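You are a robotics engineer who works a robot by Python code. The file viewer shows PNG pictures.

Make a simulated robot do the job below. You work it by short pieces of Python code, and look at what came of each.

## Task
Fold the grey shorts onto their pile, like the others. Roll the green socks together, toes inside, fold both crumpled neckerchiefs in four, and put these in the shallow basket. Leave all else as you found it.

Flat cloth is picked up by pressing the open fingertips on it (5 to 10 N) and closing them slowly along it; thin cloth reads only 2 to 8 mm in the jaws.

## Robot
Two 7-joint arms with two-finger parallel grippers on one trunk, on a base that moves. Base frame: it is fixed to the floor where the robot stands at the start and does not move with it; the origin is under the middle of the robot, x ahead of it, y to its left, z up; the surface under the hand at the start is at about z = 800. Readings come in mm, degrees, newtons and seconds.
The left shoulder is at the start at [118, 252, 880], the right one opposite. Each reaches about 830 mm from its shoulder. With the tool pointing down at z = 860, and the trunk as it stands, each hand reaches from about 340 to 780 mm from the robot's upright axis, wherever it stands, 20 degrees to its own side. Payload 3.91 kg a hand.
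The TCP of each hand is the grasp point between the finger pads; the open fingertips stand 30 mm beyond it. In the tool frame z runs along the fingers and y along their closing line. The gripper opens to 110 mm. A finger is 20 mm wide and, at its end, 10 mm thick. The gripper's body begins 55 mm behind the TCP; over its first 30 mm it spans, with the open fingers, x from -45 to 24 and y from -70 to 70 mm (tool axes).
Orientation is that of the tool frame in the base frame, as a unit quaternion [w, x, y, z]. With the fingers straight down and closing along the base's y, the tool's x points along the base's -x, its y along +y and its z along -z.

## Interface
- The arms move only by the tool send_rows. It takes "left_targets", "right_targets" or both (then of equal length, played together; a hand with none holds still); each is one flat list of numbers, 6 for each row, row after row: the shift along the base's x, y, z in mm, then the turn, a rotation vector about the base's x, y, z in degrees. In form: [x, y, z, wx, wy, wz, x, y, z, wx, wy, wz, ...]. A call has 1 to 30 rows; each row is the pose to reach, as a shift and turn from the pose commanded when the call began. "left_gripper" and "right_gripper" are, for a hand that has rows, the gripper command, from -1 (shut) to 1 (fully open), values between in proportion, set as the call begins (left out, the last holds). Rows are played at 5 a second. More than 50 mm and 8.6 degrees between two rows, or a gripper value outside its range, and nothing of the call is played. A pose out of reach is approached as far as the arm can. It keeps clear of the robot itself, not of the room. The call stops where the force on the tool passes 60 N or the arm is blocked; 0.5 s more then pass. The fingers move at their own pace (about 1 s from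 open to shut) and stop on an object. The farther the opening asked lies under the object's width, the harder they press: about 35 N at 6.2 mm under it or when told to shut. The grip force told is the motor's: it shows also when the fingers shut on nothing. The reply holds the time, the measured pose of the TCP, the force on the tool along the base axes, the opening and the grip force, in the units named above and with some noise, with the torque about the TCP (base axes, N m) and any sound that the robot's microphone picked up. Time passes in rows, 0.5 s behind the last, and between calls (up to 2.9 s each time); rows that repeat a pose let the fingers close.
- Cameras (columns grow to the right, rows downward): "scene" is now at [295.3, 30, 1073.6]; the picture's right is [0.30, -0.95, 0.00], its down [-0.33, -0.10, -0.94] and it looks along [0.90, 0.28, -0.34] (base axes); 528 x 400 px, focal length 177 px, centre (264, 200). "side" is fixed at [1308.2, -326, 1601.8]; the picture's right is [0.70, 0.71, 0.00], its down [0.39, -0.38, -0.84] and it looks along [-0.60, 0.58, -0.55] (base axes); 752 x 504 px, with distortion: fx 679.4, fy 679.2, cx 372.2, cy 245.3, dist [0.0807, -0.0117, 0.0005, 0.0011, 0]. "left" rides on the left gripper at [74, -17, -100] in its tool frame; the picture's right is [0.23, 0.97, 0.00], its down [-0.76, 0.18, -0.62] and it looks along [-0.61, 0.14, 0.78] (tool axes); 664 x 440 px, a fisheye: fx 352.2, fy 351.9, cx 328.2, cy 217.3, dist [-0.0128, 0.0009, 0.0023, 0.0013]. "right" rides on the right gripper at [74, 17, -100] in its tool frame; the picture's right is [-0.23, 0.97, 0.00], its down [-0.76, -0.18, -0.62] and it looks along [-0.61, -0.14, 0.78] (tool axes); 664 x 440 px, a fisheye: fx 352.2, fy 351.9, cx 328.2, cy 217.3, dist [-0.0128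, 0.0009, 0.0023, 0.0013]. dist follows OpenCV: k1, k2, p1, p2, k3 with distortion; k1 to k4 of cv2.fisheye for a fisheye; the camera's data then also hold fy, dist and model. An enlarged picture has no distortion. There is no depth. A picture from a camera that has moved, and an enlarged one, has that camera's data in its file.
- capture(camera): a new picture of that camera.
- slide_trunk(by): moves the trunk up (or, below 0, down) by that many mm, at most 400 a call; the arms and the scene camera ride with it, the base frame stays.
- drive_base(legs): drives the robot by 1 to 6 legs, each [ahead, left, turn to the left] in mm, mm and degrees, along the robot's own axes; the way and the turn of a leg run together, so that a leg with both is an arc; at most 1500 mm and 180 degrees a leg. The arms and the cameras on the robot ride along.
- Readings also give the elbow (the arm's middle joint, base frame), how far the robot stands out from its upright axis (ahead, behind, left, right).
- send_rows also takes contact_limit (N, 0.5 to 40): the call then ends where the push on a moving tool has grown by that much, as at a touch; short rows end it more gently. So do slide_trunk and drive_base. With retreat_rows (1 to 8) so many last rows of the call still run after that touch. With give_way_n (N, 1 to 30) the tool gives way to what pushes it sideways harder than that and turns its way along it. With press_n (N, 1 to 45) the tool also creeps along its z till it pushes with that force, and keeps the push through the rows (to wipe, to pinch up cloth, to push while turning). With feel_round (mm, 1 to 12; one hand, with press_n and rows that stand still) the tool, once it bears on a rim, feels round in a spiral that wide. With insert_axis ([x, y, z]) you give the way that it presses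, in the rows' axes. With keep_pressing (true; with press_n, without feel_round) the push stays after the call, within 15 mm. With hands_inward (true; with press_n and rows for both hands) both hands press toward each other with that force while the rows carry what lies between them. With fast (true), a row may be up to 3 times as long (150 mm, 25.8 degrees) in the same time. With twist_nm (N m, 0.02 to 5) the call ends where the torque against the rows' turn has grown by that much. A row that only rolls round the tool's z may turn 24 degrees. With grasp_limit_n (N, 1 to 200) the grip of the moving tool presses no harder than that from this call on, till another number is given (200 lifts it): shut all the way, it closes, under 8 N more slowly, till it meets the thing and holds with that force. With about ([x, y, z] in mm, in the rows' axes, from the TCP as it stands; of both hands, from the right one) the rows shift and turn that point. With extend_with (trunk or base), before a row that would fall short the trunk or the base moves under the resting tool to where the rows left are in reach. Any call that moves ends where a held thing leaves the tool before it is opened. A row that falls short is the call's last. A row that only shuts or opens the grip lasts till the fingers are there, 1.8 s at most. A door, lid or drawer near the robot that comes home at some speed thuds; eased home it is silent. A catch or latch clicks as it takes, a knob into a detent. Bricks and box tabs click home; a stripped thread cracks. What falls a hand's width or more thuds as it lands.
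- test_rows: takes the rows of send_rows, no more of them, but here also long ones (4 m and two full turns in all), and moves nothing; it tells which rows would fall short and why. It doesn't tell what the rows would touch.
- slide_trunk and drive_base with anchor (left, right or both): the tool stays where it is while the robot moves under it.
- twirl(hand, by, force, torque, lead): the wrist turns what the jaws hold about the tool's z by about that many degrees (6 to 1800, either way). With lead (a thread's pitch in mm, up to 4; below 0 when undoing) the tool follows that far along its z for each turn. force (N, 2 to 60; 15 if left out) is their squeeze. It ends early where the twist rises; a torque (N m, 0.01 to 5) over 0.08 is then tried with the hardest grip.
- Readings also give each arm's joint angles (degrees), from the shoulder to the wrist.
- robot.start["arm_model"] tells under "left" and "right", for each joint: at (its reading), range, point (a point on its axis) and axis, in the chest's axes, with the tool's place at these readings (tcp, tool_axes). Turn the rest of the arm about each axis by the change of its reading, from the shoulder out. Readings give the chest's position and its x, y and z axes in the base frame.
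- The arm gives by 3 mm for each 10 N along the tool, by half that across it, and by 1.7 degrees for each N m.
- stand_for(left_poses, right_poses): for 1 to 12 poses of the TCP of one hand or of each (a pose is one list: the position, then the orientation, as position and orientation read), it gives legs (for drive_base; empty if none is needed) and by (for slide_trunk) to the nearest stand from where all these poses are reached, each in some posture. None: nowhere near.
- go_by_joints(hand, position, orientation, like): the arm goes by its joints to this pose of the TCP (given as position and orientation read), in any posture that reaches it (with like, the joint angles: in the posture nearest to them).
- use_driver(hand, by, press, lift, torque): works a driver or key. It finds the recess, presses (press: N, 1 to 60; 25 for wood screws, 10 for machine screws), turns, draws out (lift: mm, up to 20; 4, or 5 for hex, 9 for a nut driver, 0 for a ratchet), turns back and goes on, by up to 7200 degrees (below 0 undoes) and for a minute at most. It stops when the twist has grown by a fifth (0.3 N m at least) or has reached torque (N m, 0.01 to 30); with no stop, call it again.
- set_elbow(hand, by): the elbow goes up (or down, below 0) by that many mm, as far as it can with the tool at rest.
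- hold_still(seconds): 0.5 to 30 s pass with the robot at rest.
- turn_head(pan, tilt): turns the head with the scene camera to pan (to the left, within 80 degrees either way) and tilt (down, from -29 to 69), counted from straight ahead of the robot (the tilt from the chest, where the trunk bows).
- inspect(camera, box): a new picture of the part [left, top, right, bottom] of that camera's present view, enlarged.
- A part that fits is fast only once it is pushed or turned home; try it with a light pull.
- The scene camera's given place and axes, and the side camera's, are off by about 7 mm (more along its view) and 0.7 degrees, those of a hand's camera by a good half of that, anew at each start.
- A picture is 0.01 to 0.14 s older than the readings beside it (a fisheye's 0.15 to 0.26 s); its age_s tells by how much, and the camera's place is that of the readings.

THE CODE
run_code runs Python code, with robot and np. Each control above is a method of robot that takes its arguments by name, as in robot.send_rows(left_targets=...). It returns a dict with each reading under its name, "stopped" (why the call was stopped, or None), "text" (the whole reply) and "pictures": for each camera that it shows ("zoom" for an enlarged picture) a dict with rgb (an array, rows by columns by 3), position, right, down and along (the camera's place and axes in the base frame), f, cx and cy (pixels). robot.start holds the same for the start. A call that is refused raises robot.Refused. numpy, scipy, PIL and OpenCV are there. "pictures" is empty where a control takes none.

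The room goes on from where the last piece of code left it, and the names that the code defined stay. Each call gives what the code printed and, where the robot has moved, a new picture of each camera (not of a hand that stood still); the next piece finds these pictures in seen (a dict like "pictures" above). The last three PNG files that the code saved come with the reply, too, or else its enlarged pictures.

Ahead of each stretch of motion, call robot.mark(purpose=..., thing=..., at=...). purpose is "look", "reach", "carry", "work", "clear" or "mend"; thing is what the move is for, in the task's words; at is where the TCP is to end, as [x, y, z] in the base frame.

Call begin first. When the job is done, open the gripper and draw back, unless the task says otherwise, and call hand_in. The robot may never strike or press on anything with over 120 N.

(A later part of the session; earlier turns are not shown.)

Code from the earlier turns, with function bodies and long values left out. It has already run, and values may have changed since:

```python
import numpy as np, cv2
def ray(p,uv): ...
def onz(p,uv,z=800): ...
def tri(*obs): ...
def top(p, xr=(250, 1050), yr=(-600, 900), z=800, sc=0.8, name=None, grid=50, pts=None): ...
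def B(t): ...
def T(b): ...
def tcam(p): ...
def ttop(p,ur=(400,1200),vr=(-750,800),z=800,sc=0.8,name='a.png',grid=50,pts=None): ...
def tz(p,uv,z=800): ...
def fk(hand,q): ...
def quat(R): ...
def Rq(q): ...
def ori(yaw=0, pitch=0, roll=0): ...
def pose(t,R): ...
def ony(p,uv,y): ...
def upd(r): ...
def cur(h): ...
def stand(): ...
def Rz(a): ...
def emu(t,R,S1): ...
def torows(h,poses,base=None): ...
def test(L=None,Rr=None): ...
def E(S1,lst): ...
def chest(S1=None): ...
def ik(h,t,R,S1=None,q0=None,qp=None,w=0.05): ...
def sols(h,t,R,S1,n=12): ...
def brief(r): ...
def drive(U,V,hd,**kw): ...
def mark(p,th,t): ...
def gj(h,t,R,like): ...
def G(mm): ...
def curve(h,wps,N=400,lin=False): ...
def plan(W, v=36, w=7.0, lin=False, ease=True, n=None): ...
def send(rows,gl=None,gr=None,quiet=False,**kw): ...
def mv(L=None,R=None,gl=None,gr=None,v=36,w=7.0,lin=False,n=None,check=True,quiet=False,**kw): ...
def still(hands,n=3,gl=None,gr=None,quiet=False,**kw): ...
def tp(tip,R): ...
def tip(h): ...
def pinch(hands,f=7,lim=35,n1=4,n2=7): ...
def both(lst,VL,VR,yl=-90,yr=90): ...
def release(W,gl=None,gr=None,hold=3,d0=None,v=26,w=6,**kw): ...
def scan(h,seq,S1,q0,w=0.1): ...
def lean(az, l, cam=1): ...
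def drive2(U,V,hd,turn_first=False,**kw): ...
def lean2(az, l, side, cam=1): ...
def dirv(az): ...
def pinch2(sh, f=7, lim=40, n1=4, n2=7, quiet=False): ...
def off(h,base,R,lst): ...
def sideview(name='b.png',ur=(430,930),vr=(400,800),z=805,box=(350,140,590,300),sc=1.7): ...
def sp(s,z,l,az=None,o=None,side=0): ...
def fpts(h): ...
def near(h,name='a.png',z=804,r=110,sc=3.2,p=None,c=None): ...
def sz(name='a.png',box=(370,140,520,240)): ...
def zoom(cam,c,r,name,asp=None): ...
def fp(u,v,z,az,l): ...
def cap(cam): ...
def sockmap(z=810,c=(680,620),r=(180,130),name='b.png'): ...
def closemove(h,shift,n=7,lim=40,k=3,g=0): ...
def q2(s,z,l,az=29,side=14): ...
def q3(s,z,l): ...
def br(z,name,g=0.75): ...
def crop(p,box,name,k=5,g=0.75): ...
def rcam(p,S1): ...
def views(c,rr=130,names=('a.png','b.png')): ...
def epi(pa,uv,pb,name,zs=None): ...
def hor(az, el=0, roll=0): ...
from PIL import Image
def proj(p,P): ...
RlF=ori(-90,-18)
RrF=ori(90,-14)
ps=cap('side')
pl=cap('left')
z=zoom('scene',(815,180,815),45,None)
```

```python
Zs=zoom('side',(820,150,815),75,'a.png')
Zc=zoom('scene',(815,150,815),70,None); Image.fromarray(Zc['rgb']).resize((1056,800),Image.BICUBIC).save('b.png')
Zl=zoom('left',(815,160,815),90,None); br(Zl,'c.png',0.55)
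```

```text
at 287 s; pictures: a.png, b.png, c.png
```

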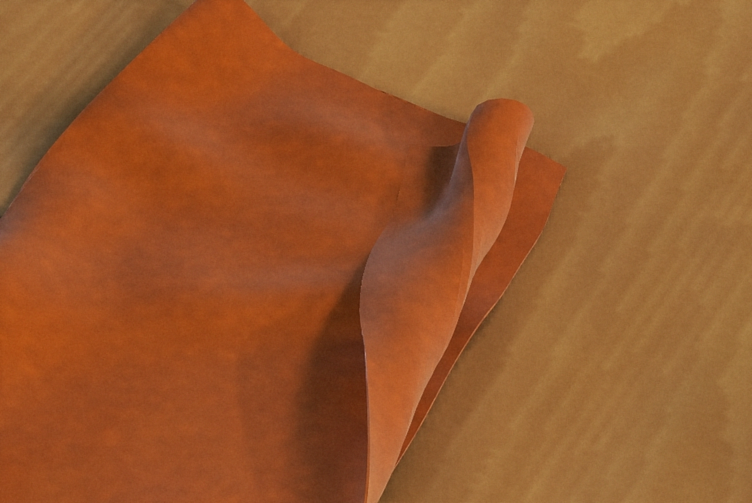

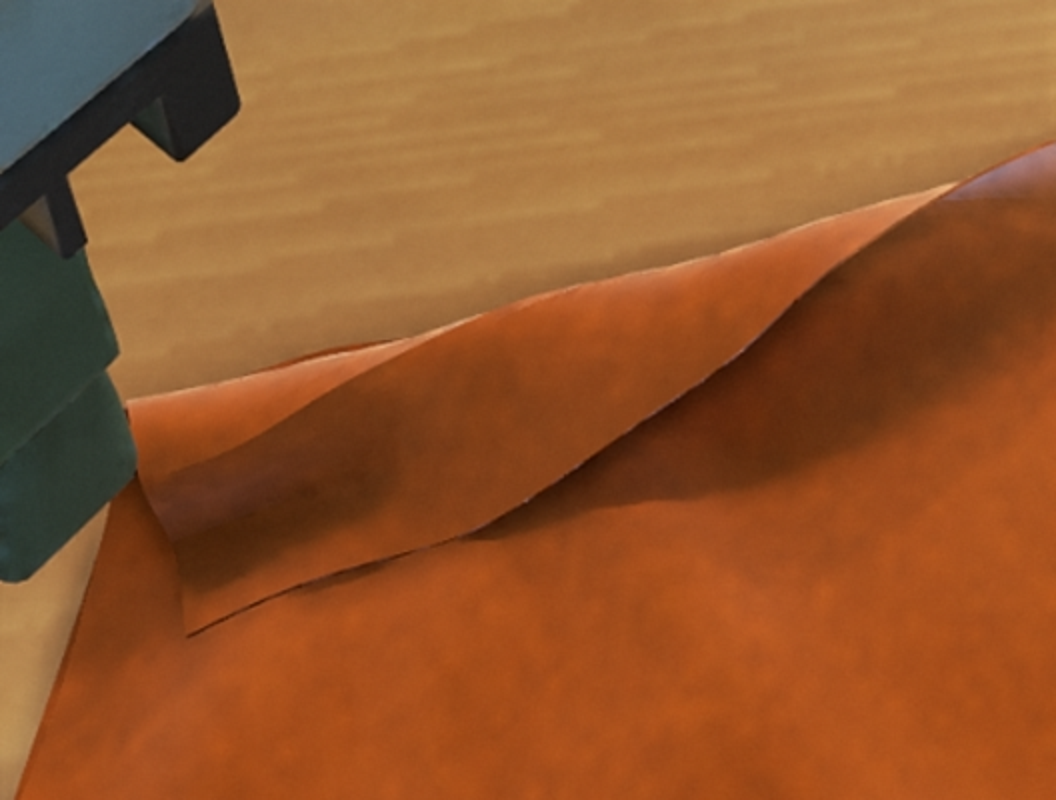

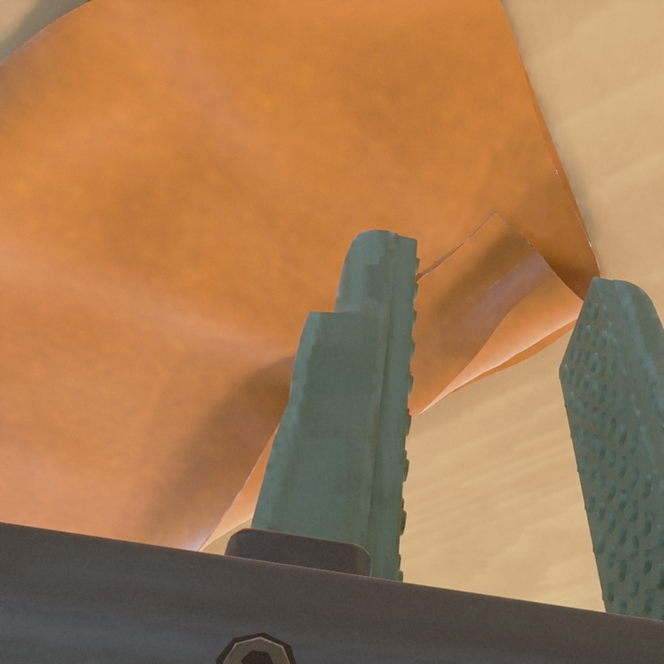

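```python
cs=tz(Zs,(405,147),805)[0];cc=tz(Zc,(94,318),805)[0];cl=tz(Zl,(496,213),805)[0]
print(cs,cc,cl)
Es=np.array([(405,147),(398,200),(375,240),(362,275),(360,310),(366,360),(368,430),(366,490)],float)
Ec=np.array([(188,636),(300,587),(400,555),(470,533),(560,480),(650,420),(740,352),(830,272),(945,193)],float)/2
Ecd=np.stack([np.interp(np.linspace(0,8,200),np.arange(9),Ec[:,k]) for k in range(2)],1)
for e in Es:
    best=None
    for z in np.arange(800,850,0.5):
        a=tz(Zs,e,z)[0]-cs+cl; b=tz(Zc,Ecd,z)-cc+cl
        d=np.linalg.norm(b[:,:2]-a[:2],axis=1).min()
        if best is None or d<best[0]: best=(d,a[0],a[1],z)
    print(np.round(best,1))
print('bottom corner',tz(Zs,(566,168),802)[0]-cs+cl)
for uv in [(505,100),(520,150),(490,235),(455,330),(420,410)]: print([ (tz(Zs,uv,z)[0]-cs+cl).round()[:2].tolist() for z in (810,820,830)])
```

```text
[800.3 208.4 805. ] [790.1 205.5 805. ] [796.8 216.4 805. ]
[  0.  796.8 216.4 805. ]
[1.000e-01 8.047e+02 1.958e+02 8.025e+02]
[2.000e-01 8.077e+02 1.740e+02 8.045e+02]
[1.000e-01 8.136e+02 1.532e+02 8.095e+02]
[2.000e-01 8.216e+02 1.355e+02 8.135e+02]
[1.000e-01 8.351e+02 1.119e+02 8.195e+02]
[  1.7 848.7  85.9 821. ]
[ 12.6 853.   77.4 807.5]
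bottom corner [842.4 236.  802. ]
[[816.0, 247.0], [821.0, 236.0], [825.0, 224.0]]
[[830.0, 228.0], [834.0, 217.0], [839.0, 206.0]]
[[839.0, 188.0], [843.0, 177.0], [847.0, 167.0]]
[[848.0, 145.0], [852.0, 135.0], [856.0, 125.0]]
[[853.0, 111.0], [857.0, 101.0], [861.0, 92.0]]
at 287 s; pictures: none, as the robot has not moved
```

```python
Rl=ori(-90,8)
mark('mend','orange neckerchief',[851,170,843])
r=mv(L=[tp([830,135,862],ori(-82,6)),tp([835,124,814],Rl)],gl=50,v=30,quiet=True)
r=mv(L=[tp([856,128,813],Rl),tp([855,168,813],Rl)],v=10)
z=zoom('left',(835,185,815),55,None); br(z,'a.png',0.6)
z=zoom('side',(830,170,815),75,'b.png')
z=zoom('scene',(815,150,815),80,'c.png')
```

```text
t 291.6 stopped None stand [279.5  70.6  -8.1] trunk [-347.0, 168.0]
  left [851.  168.2 842.8] z [ 0.14  0.   -0.99] y [ 0.99 -0.    0.14] F [-0.2  0.1 -0.2] open 50.5 grip 0.1 q [117, 36, -93, 98, 78, -82, -19] elb [ 693.  446. 1061.]
  right [ 739.4 -229.3  959.6] z [ 0. -0. -1.] y [-0.94  0.34 -0.  ] F [-0.4 -0.4 -0.2] open 23.8 grip 0.0 q [129, 48, -88, 107, 97, -96, -19] elb [ 523. -447. 1116.]
  >> left joints allow a turn about the tool's z of: [150.0, -190.0]
at 292 s; pictures: scene, left, side, a.png, b.png, c.png
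```

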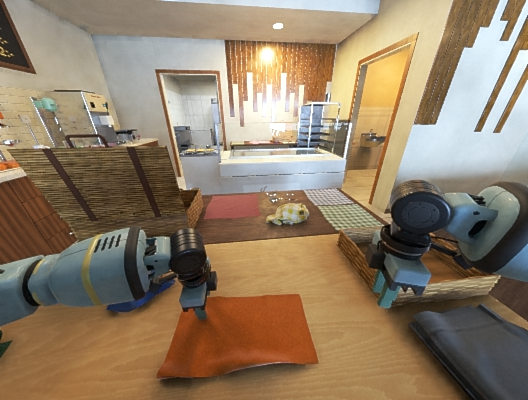

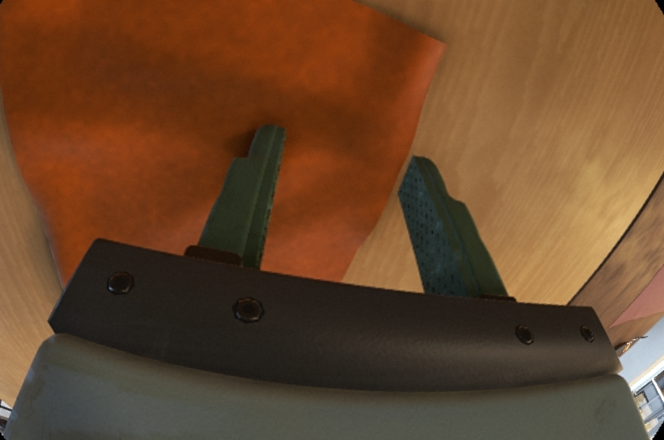

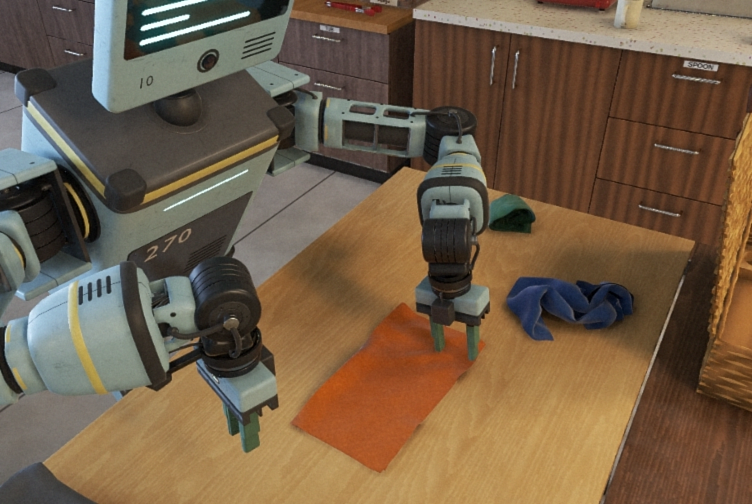

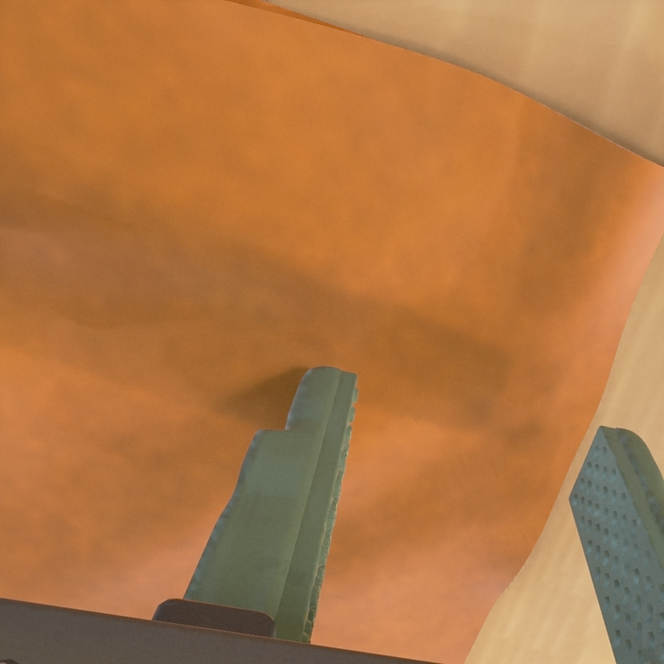

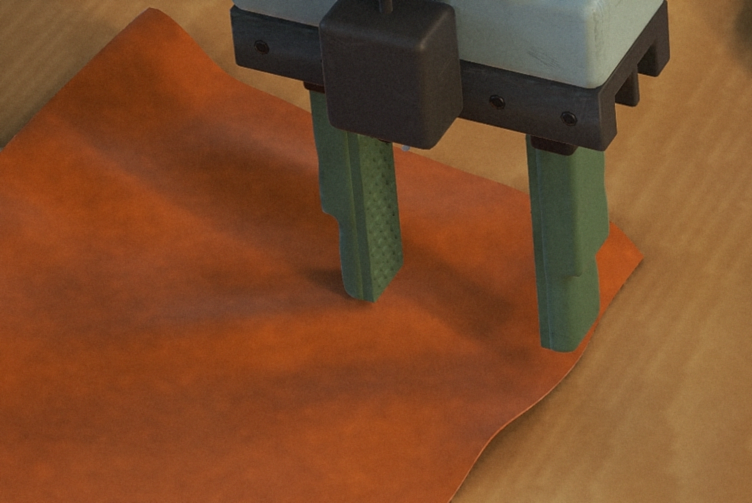

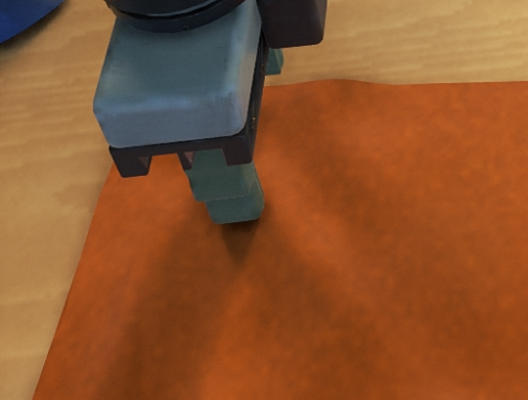

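```python
pl=cap('left');ps=cap('side')
near('left',name='a.png',p=pl,z=804,r=120,sc=3,c=np.array([800,170,0]))
ttop(ps,(620,940),(-160,300),803,2.0,'b.png',grid=20)
z=zoom('left',(860,225,805),50,None); br(z,'c.png',0.6)
```

```text
at 292 s; pictures: a.png, b.png, c.png
```

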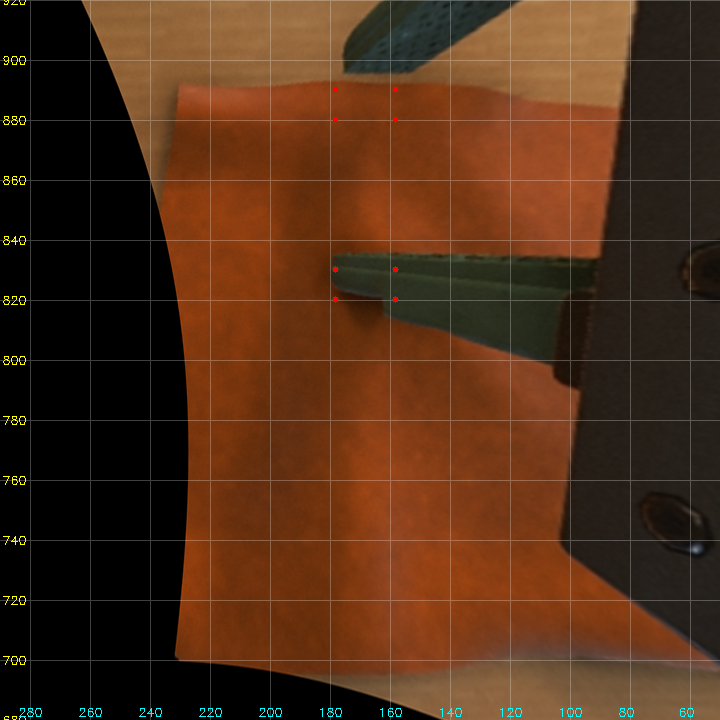

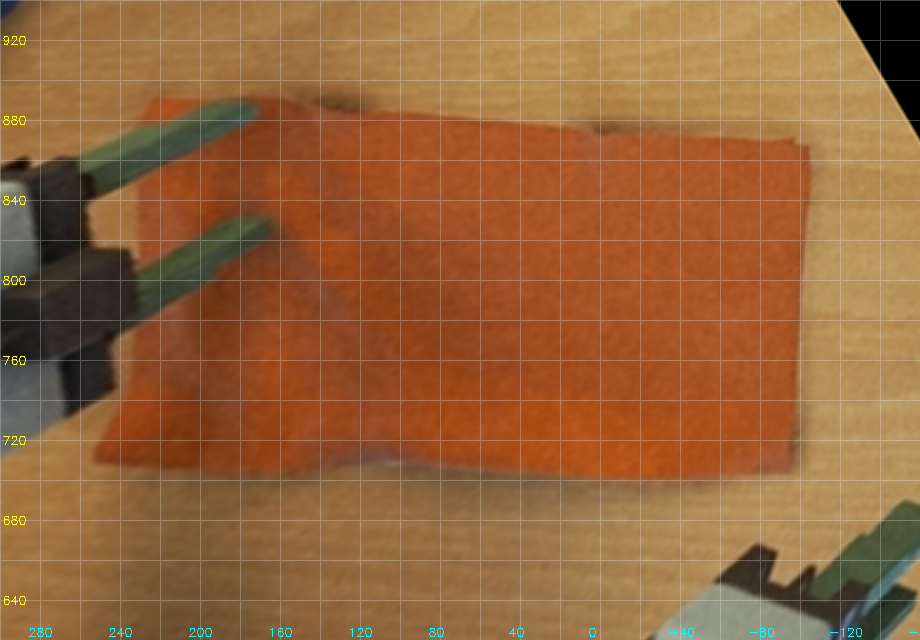

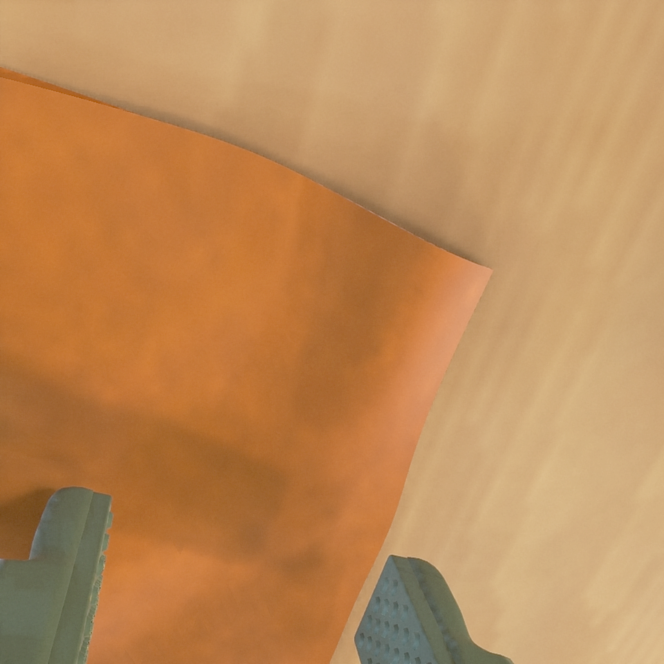

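```python
Rl=ori(0,0)
mark('mend','orange neckerchief',[872,195,838])
r=mv(L=[tp([860,178,836],ori(-70,5)),tp([872,195,830],ori(-12,0)),tp([872,195,810],Rl)],gl=40,v=24,w=8,quiet=True)
near('left',name='a.png',p=cap('left'),z=803,r=80,sc=4)
```

```text
at 295 s; pictures: scene, left, side, a.png
```

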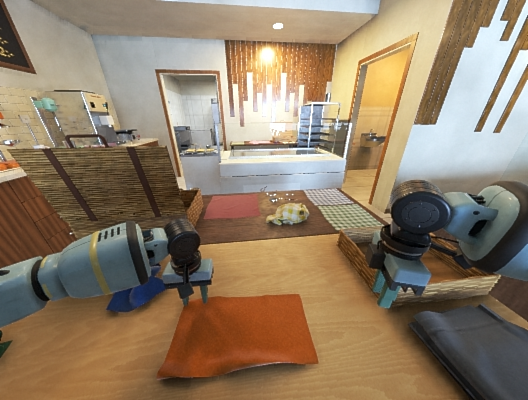

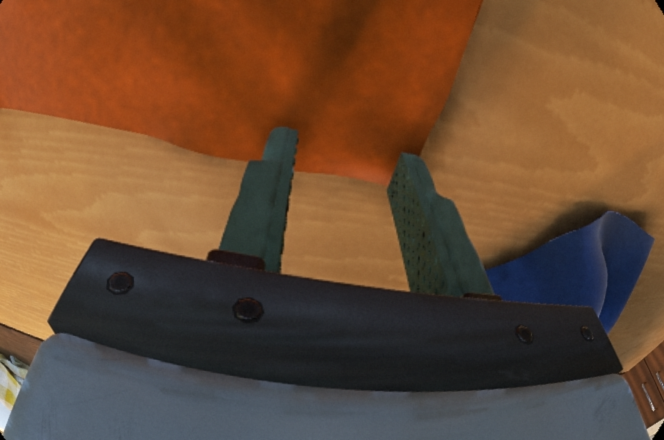

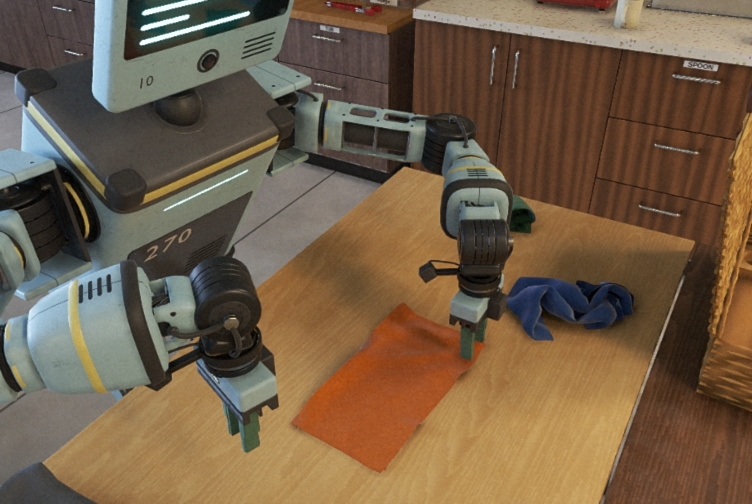

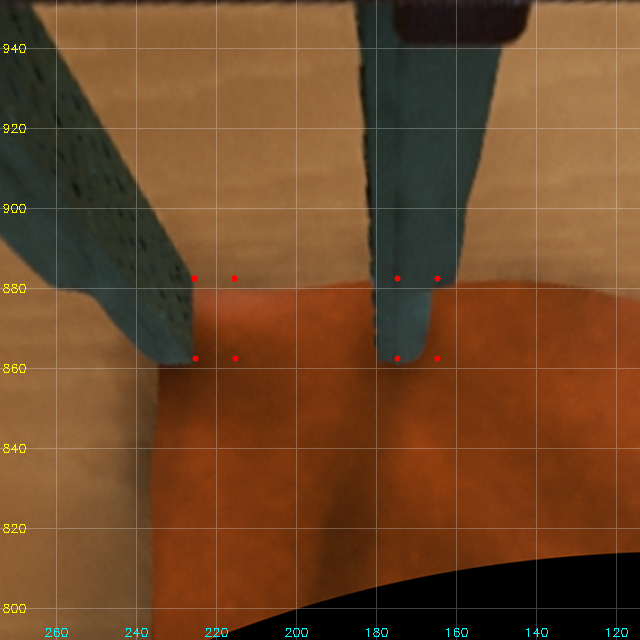

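```python
r=mv(L=[tp([869,192,807],Rl)],v=10,quiet=True)
r=pinch2({'left':[0,-18,0]},f=7,n1=3,n2=7)
z=zoom('left',tip('left'),45,None); br(z,'a.png',0.6)
z=zoom('side',tip('left')+[-30,-20,0],90,'b.png')
```

```text
pressed [('left', [868.8, 192.2, 803.0], 8.4)]
t 297.5 stopped None stand [279.5  70.6  -8.1] trunk [-347.0, 168.0]
  left [868.5 173.8 833.2] z [ 0.   -0.01 -1.  ] y [-0.    1.   -0.01] F [-0.3  1.3  5.8] open 2.3 grip 5.8 q [113, 34, -88, 87, 84, -87, 62] elb [ 697.  430. 1042.]
  right [ 739.1 -229.2  959.9] z [ 0.   -0.01 -1.  ] y [-0.94  0.34 -0.  ] F [-0.5 -0.4 -0.3] open 23.8 grip 0.0 q [130, 48, -90, 107, 97, -95, -19] elb [ 523. -447. 1119.]
  >> left joints allow a turn about the tool's z of: [230.0, -110.0]
at 298 s; pictures: scene, left, side, a.png, b.png
```

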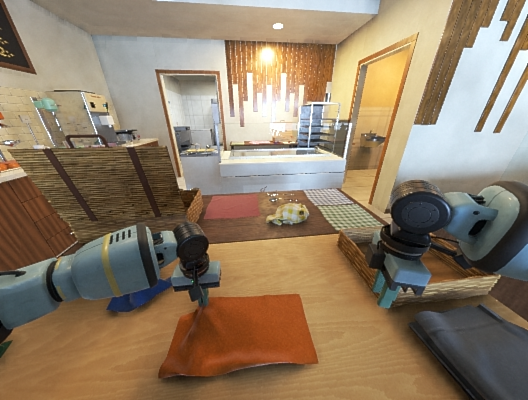

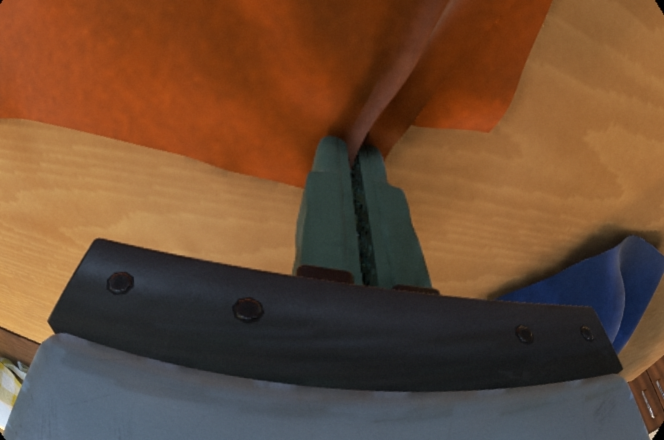

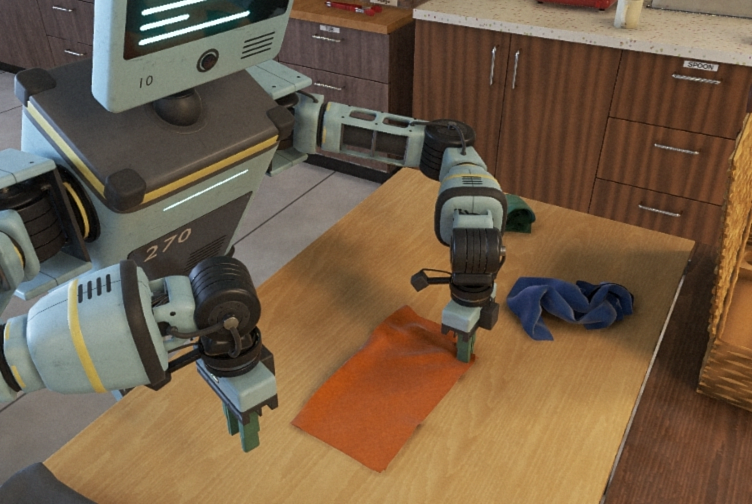

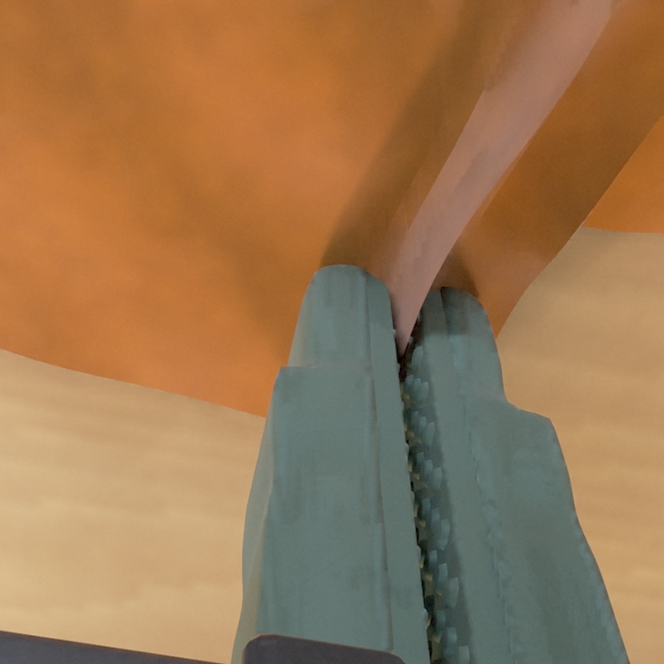

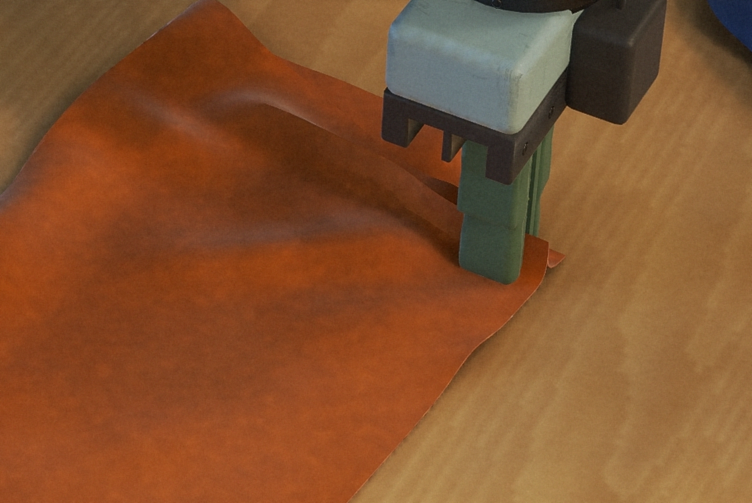

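```python
pl=cap('left')
print(tz(pl,(489,132),802),tz(pl,(412,125),802),tz(pl,(303,187),803),tz(pl,(330,136),803))
r=mv(L=[tp([858,174,830],ori(-3,10)),tp([822,174,842],ori(-7,16)),tp([812,175,826],ori(-8,10)),tp([826,176,813],ori(-8,2))],v=16,w=6)
pl=cap('left');ps=cap('side')
near('left',name='a.png',p=pl,z=803,r=120,sc=3)
ttop(ps,(620,940),(-160,300),803,2.0,'b.png',grid=20)
z=zoom('side',tip('left')+[-30,-20,0],90,'c.png')
```

```text
[[834.1 236.7 802. ]] [[841.4 202.2 802. ]] [[881.3 165.2 803. ]] [[854.3 171.  803. ]]
t 299.7 stopped None stand [279.5  70.7  -8.1] trunk [-347.0, 168.0]
  left [825.4 176.2 839.9] z [ 0.03  0.   -1.  ] y [0.14 0.99 0.01] F [-0.2  0.1 -0.1] open 2.3 grip 6.7 q [114, 38, -90, 100, 82, -87, 62] elb [ 688.  454. 1048.]
  right [ 739.7 -229.3  959.7] z [ 0.   -0.01 -1.  ] y [-0.94  0.34 -0.  ] F [-0.2 -0.5 -0.1] open 23.8 grip 0.0 q [130, 48, -89, 107, 97, -95, -19] elb [ 523. -447. 1119.]
  >> left joints allow a turn about the tool's z of: [230.0, -110.0]
at 300 s; pictures: scene, left, side, a.png, b.png, c.png
```

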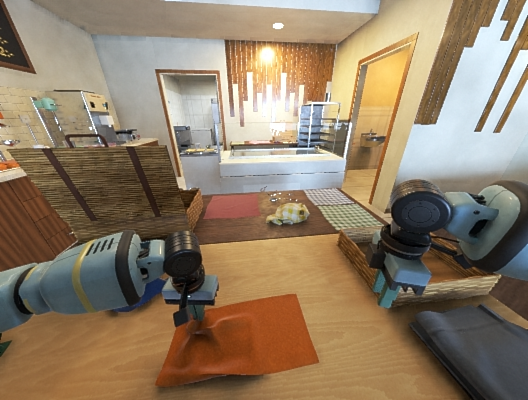

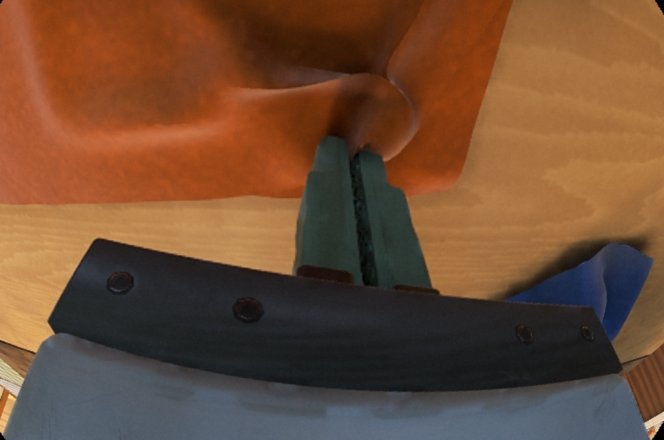

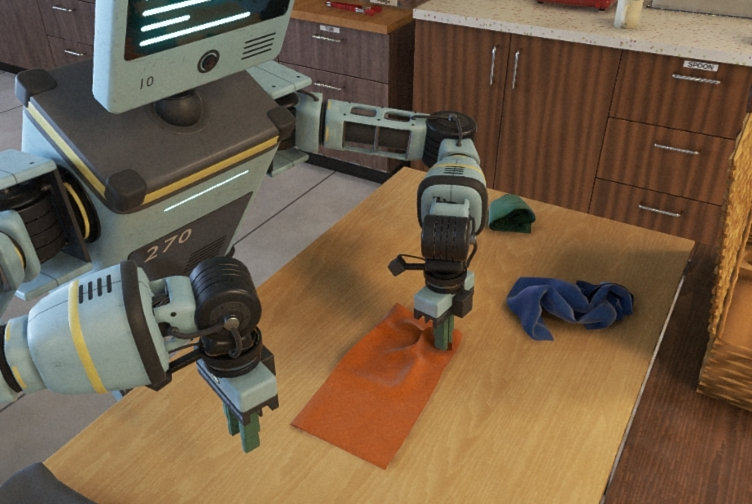

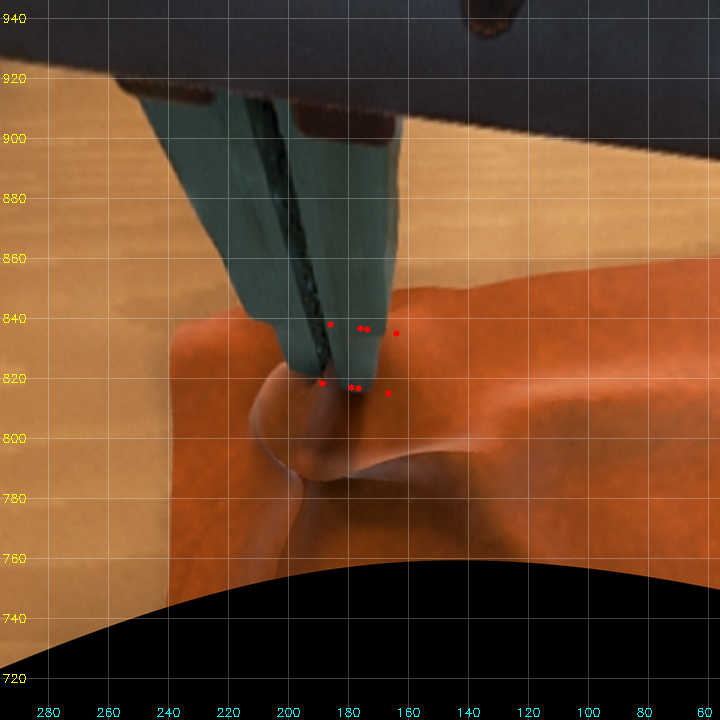

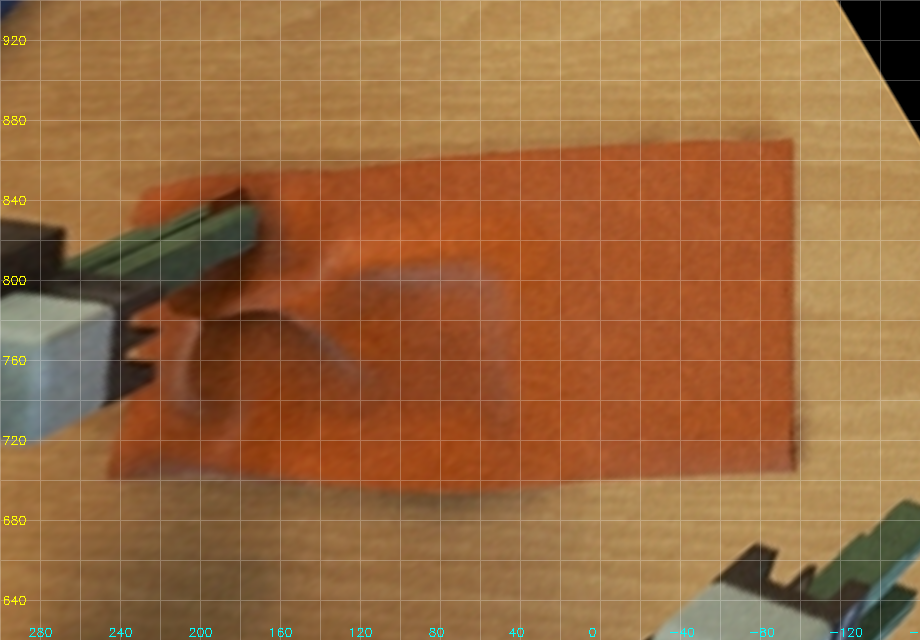

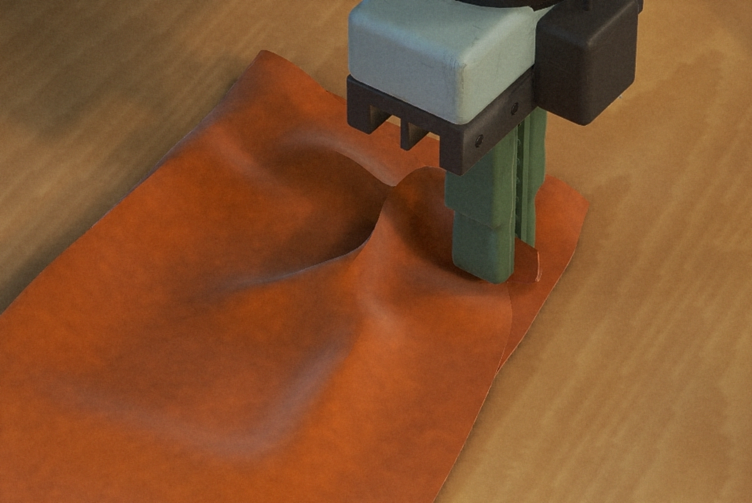

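```python
t0=tip('left');Rl=ori(-8,0)
mark('work','orange neckerchief',[830,186,841])
rows={'left':[tp([t0[0]+4*k,t0[1]+10*k,811],Rl) for k in (0.2,0.5,0.8,1,1)]}
r=send(rows,gl=66,quiet=True)
pl=cap('left');ps=cap('side')
near('left',name='a.png',p=pl,z=803,r=120,sc=3)
ttop(ps,(620,940),(-160,300),803,2.0,'b.png',grid=20)
z=zoom('side',tip('left')+[-30,-20,0],90,'c.png')
```

```text
at 301 s; pictures: scene, left, side, a.png, b.png, c.png
```

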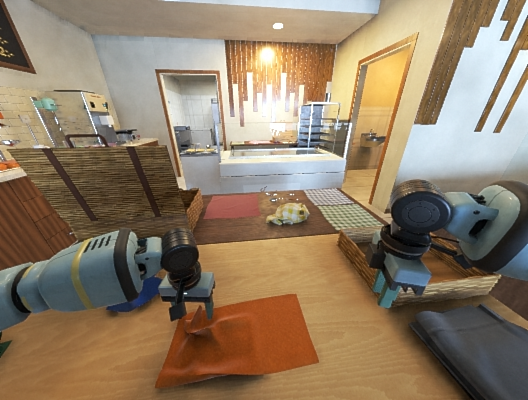

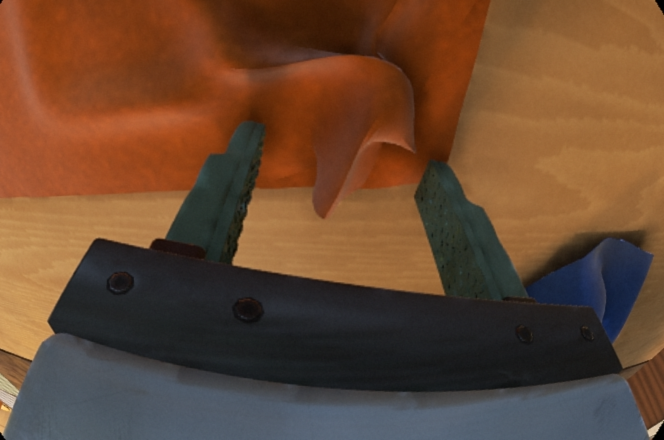

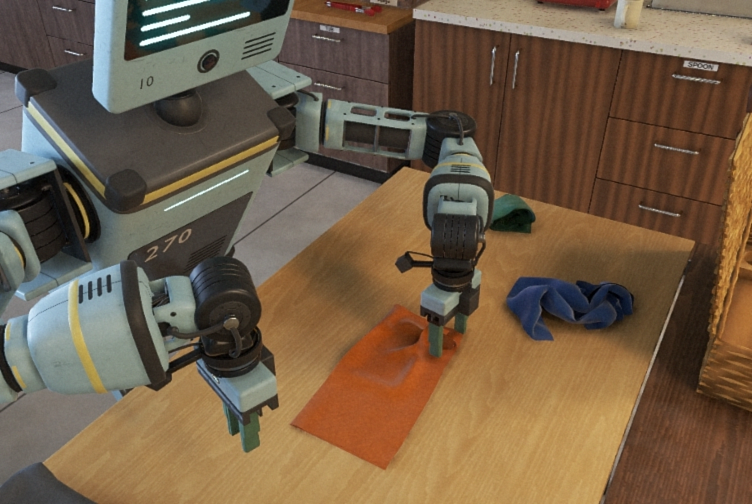

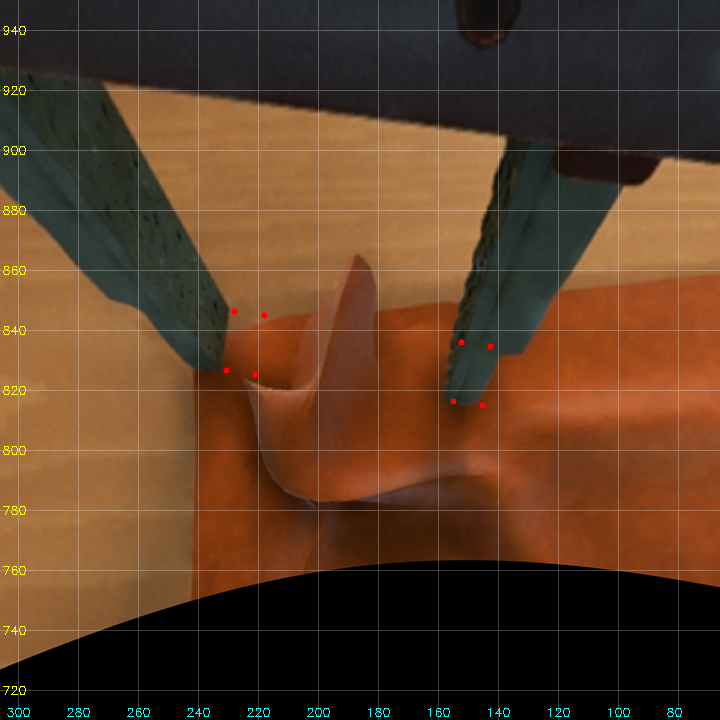

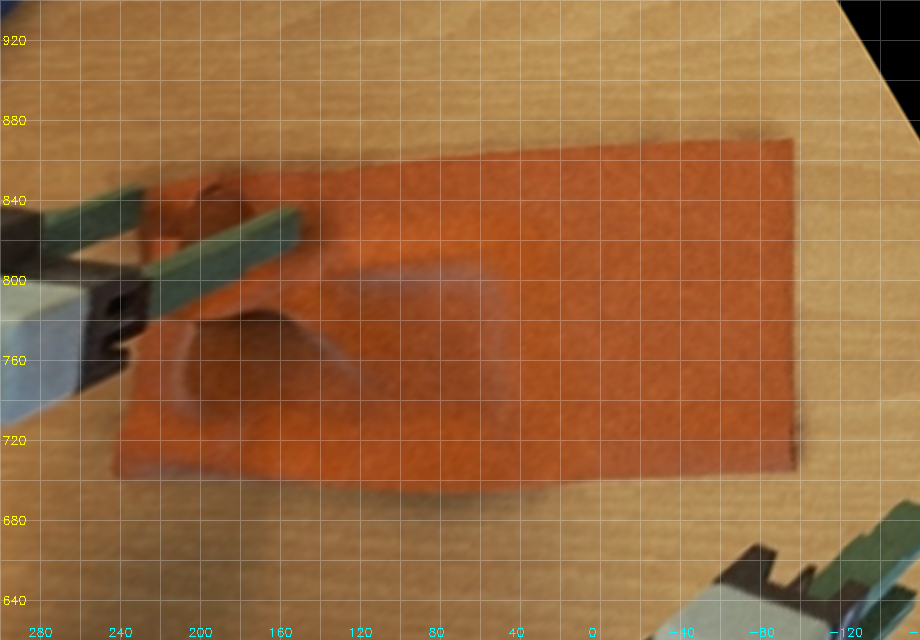

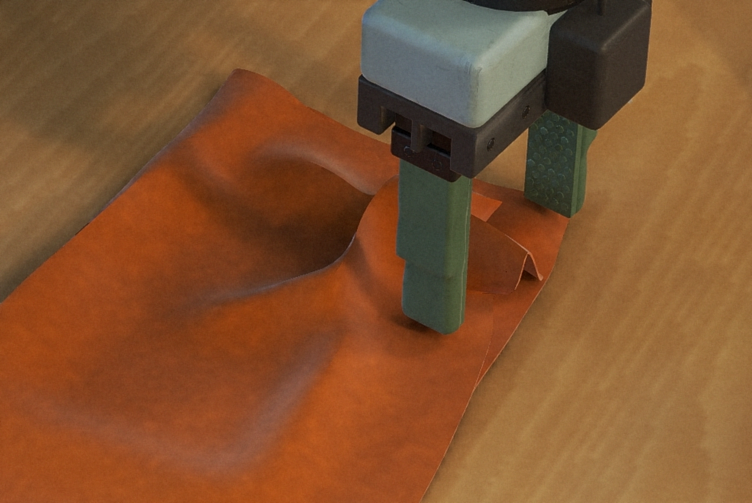

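```python
Rl=ori(-92,0)
mark('work','orange neckerchief',[780,158,835])
r=mv(L=[tp([826,182,842],ori(-20,0)),tp([799,160,842],ori(-85,0)),tp([798,158,809],Rl)],gl=62,v=24,w=8,quiet=True)
def spread(h,shift,g,f=4,n1=3,n=6):
    r=still([h],n=n1,press_n=f,insert_axis=[0,0,-1],quiet=True)
    print('pressed',tip(h).round(1),r[h+'_wrist_force'])
    d=B(shift);o=[]
    for i in range(n): o+=[float(v) for v in d*min(1,(i+1)/2)]+[0,0,0]
    r=upd(robot.send_rows(press_n=f,insert_axis=[0,0,-1],**{h+'_targets':o,h+'_gripper':G(g)}))
    brief(r);return r
near('left',name='a.png',p=cap('left'),z=805,r=100,sc=3)
r=spread('left',[-19,0,0],100,f=4,n=4)
pl=cap('left');ps=cap('side')
ttop(ps,(620,940),(-160,300),803,2.0,'b.png',grid=20)
z=zoom('side',tip('left')+[0,0,0],100,'c.png')
```

```text
pressed [797.7 158.8 804.5] [-0.2, -0.1, 0.3]
t 305.6 stopped None stand [279.5  70.7  -8.1] trunk [-347.0, 168.0]
  left [779.  157.5 833.6] z [ 0.    0.01 -1.  ] y [ 1.   -0.04  0.  ] F [1.2 0.4 4. ] open 100.0 grip 0.0 q [114, 37, -91, 108, 83, -87, -14] elb [ 689.  451. 1046.]
  right [ 739.4 -229.2  959.7] z [ 0. -0. -1.] y [-0.94  0.34 -0.  ] F [-0.4 -0.4 -0.3] open 23.8 grip 0.1 q [130, 48, -90, 107, 97, -95, -19] elb [ 523. -447. 1119.]
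  >> left joints allow a turn about the tool's z of: [150.0, -190.0]
at 306 s; pictures: scene, left, side, a.png, b.png, c.png
```

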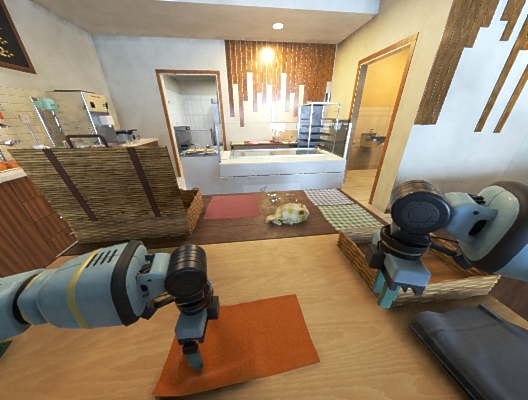

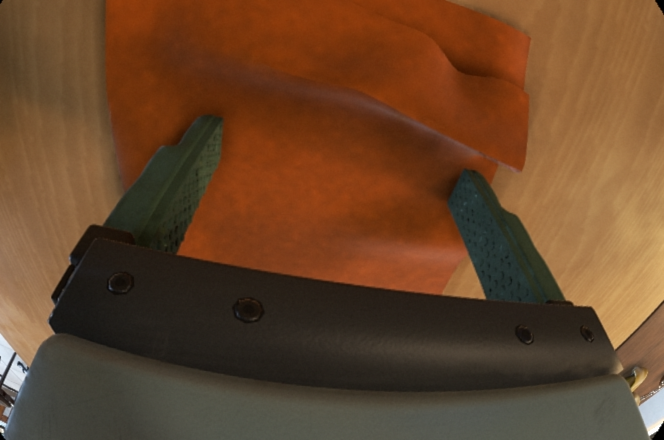

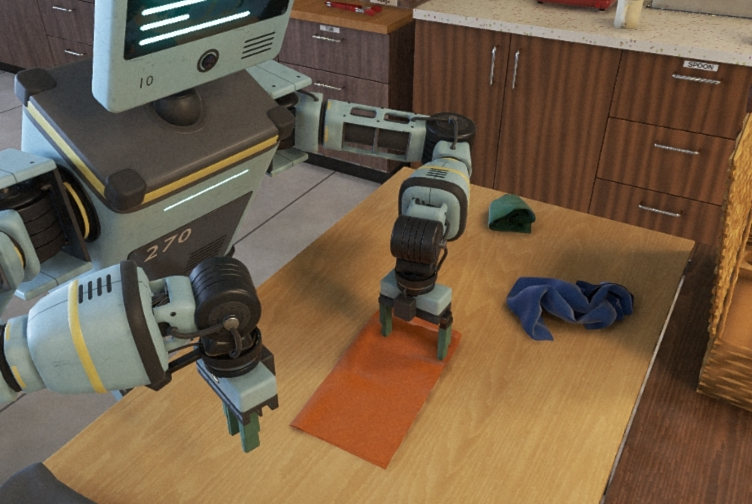

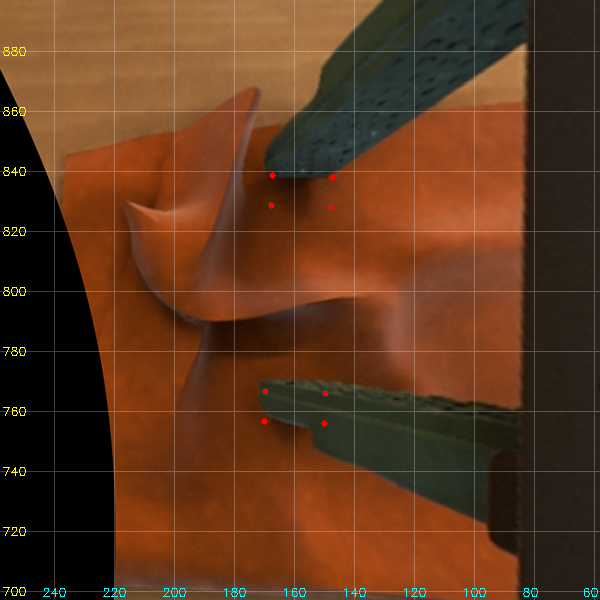

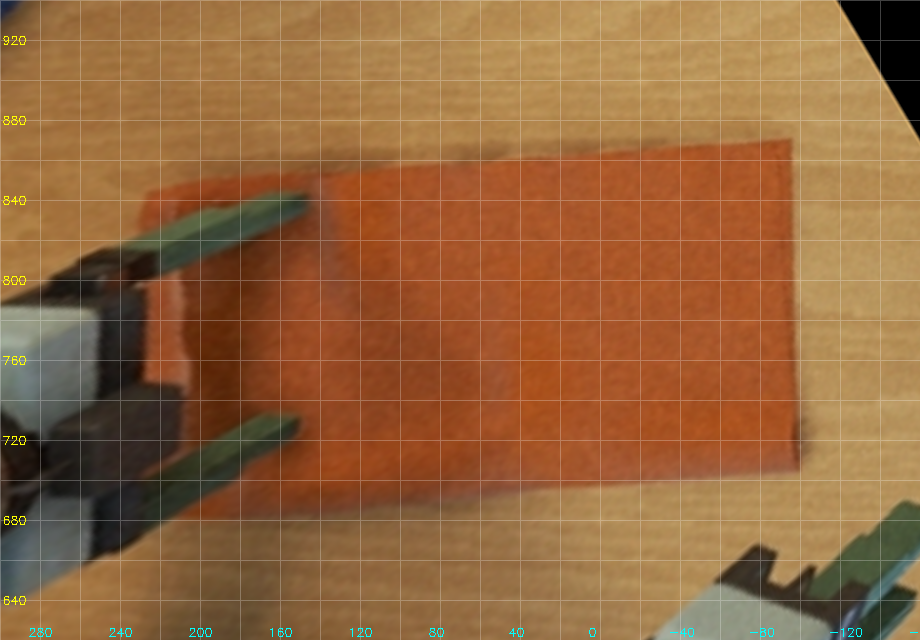

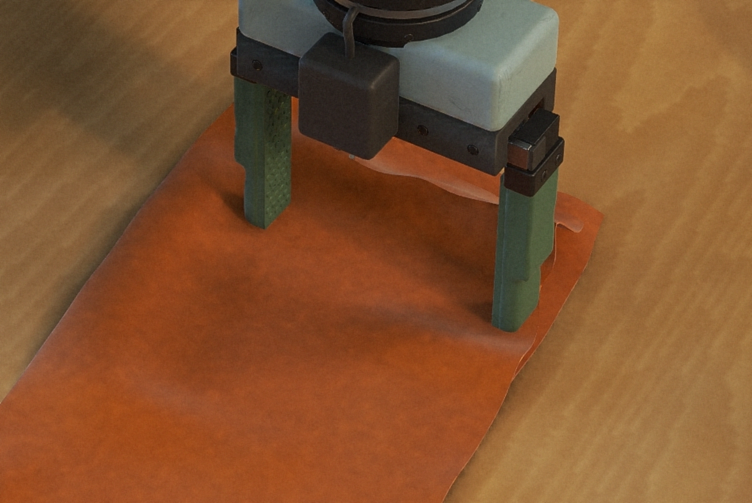

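```python
Rl=ori(-92,0)
mark('work','orange neckerchief',[776,240,838])
r=mv(L=[tp([778,163,807.5],Rl),tp([775,236,807.5],Rl)],v=14,quiet=True)
mark('reach','orange neckerchief',[765,205,870])
r=mv(L=[tp([772,238,835],ori(-75,0)),tp([765,205,850],ori(-3,0))],gl=50,v=24,w=8)
pl=cap('left');ps=cap('side')
near('left',name='a.png',p=pl,z=805,r=110,sc=3)
ttop(ps,(620,940),(-160,300),803,2.0,'b.png',grid=20)
z=zoom('side',[765,190,805],100,'c.png')
```

```text
t 310.5 stopped None stand [279.5  70.7  -8.1] trunk [-347.0, 168.0]
  left [764.7 204.6 879.8] z [-0. -0. -1.] y [ 0.05  1.   -0.  ] F [-0.2  0.3  0. ] open 50.2 grip 0.0 q [116, 47, -87, 115, 87, -91, 74] elb [ 664.  497. 1064.]
  right [ 739.5 -229.2  959.6] z [ 0. -0. -1.] y [-0.94  0.34 -0.  ] F [-0.4 -0.5 -0.2] open 23.8 grip 0.1 q [130, 48, -90, 107, 97, -95, -19] elb [ 523. -447. 1119.]
  >> left joints allow a turn about the tool's z of: [240.0, -100.0]
at 311 s; pictures: scene, left, side, a.png, b.png, c.png
```

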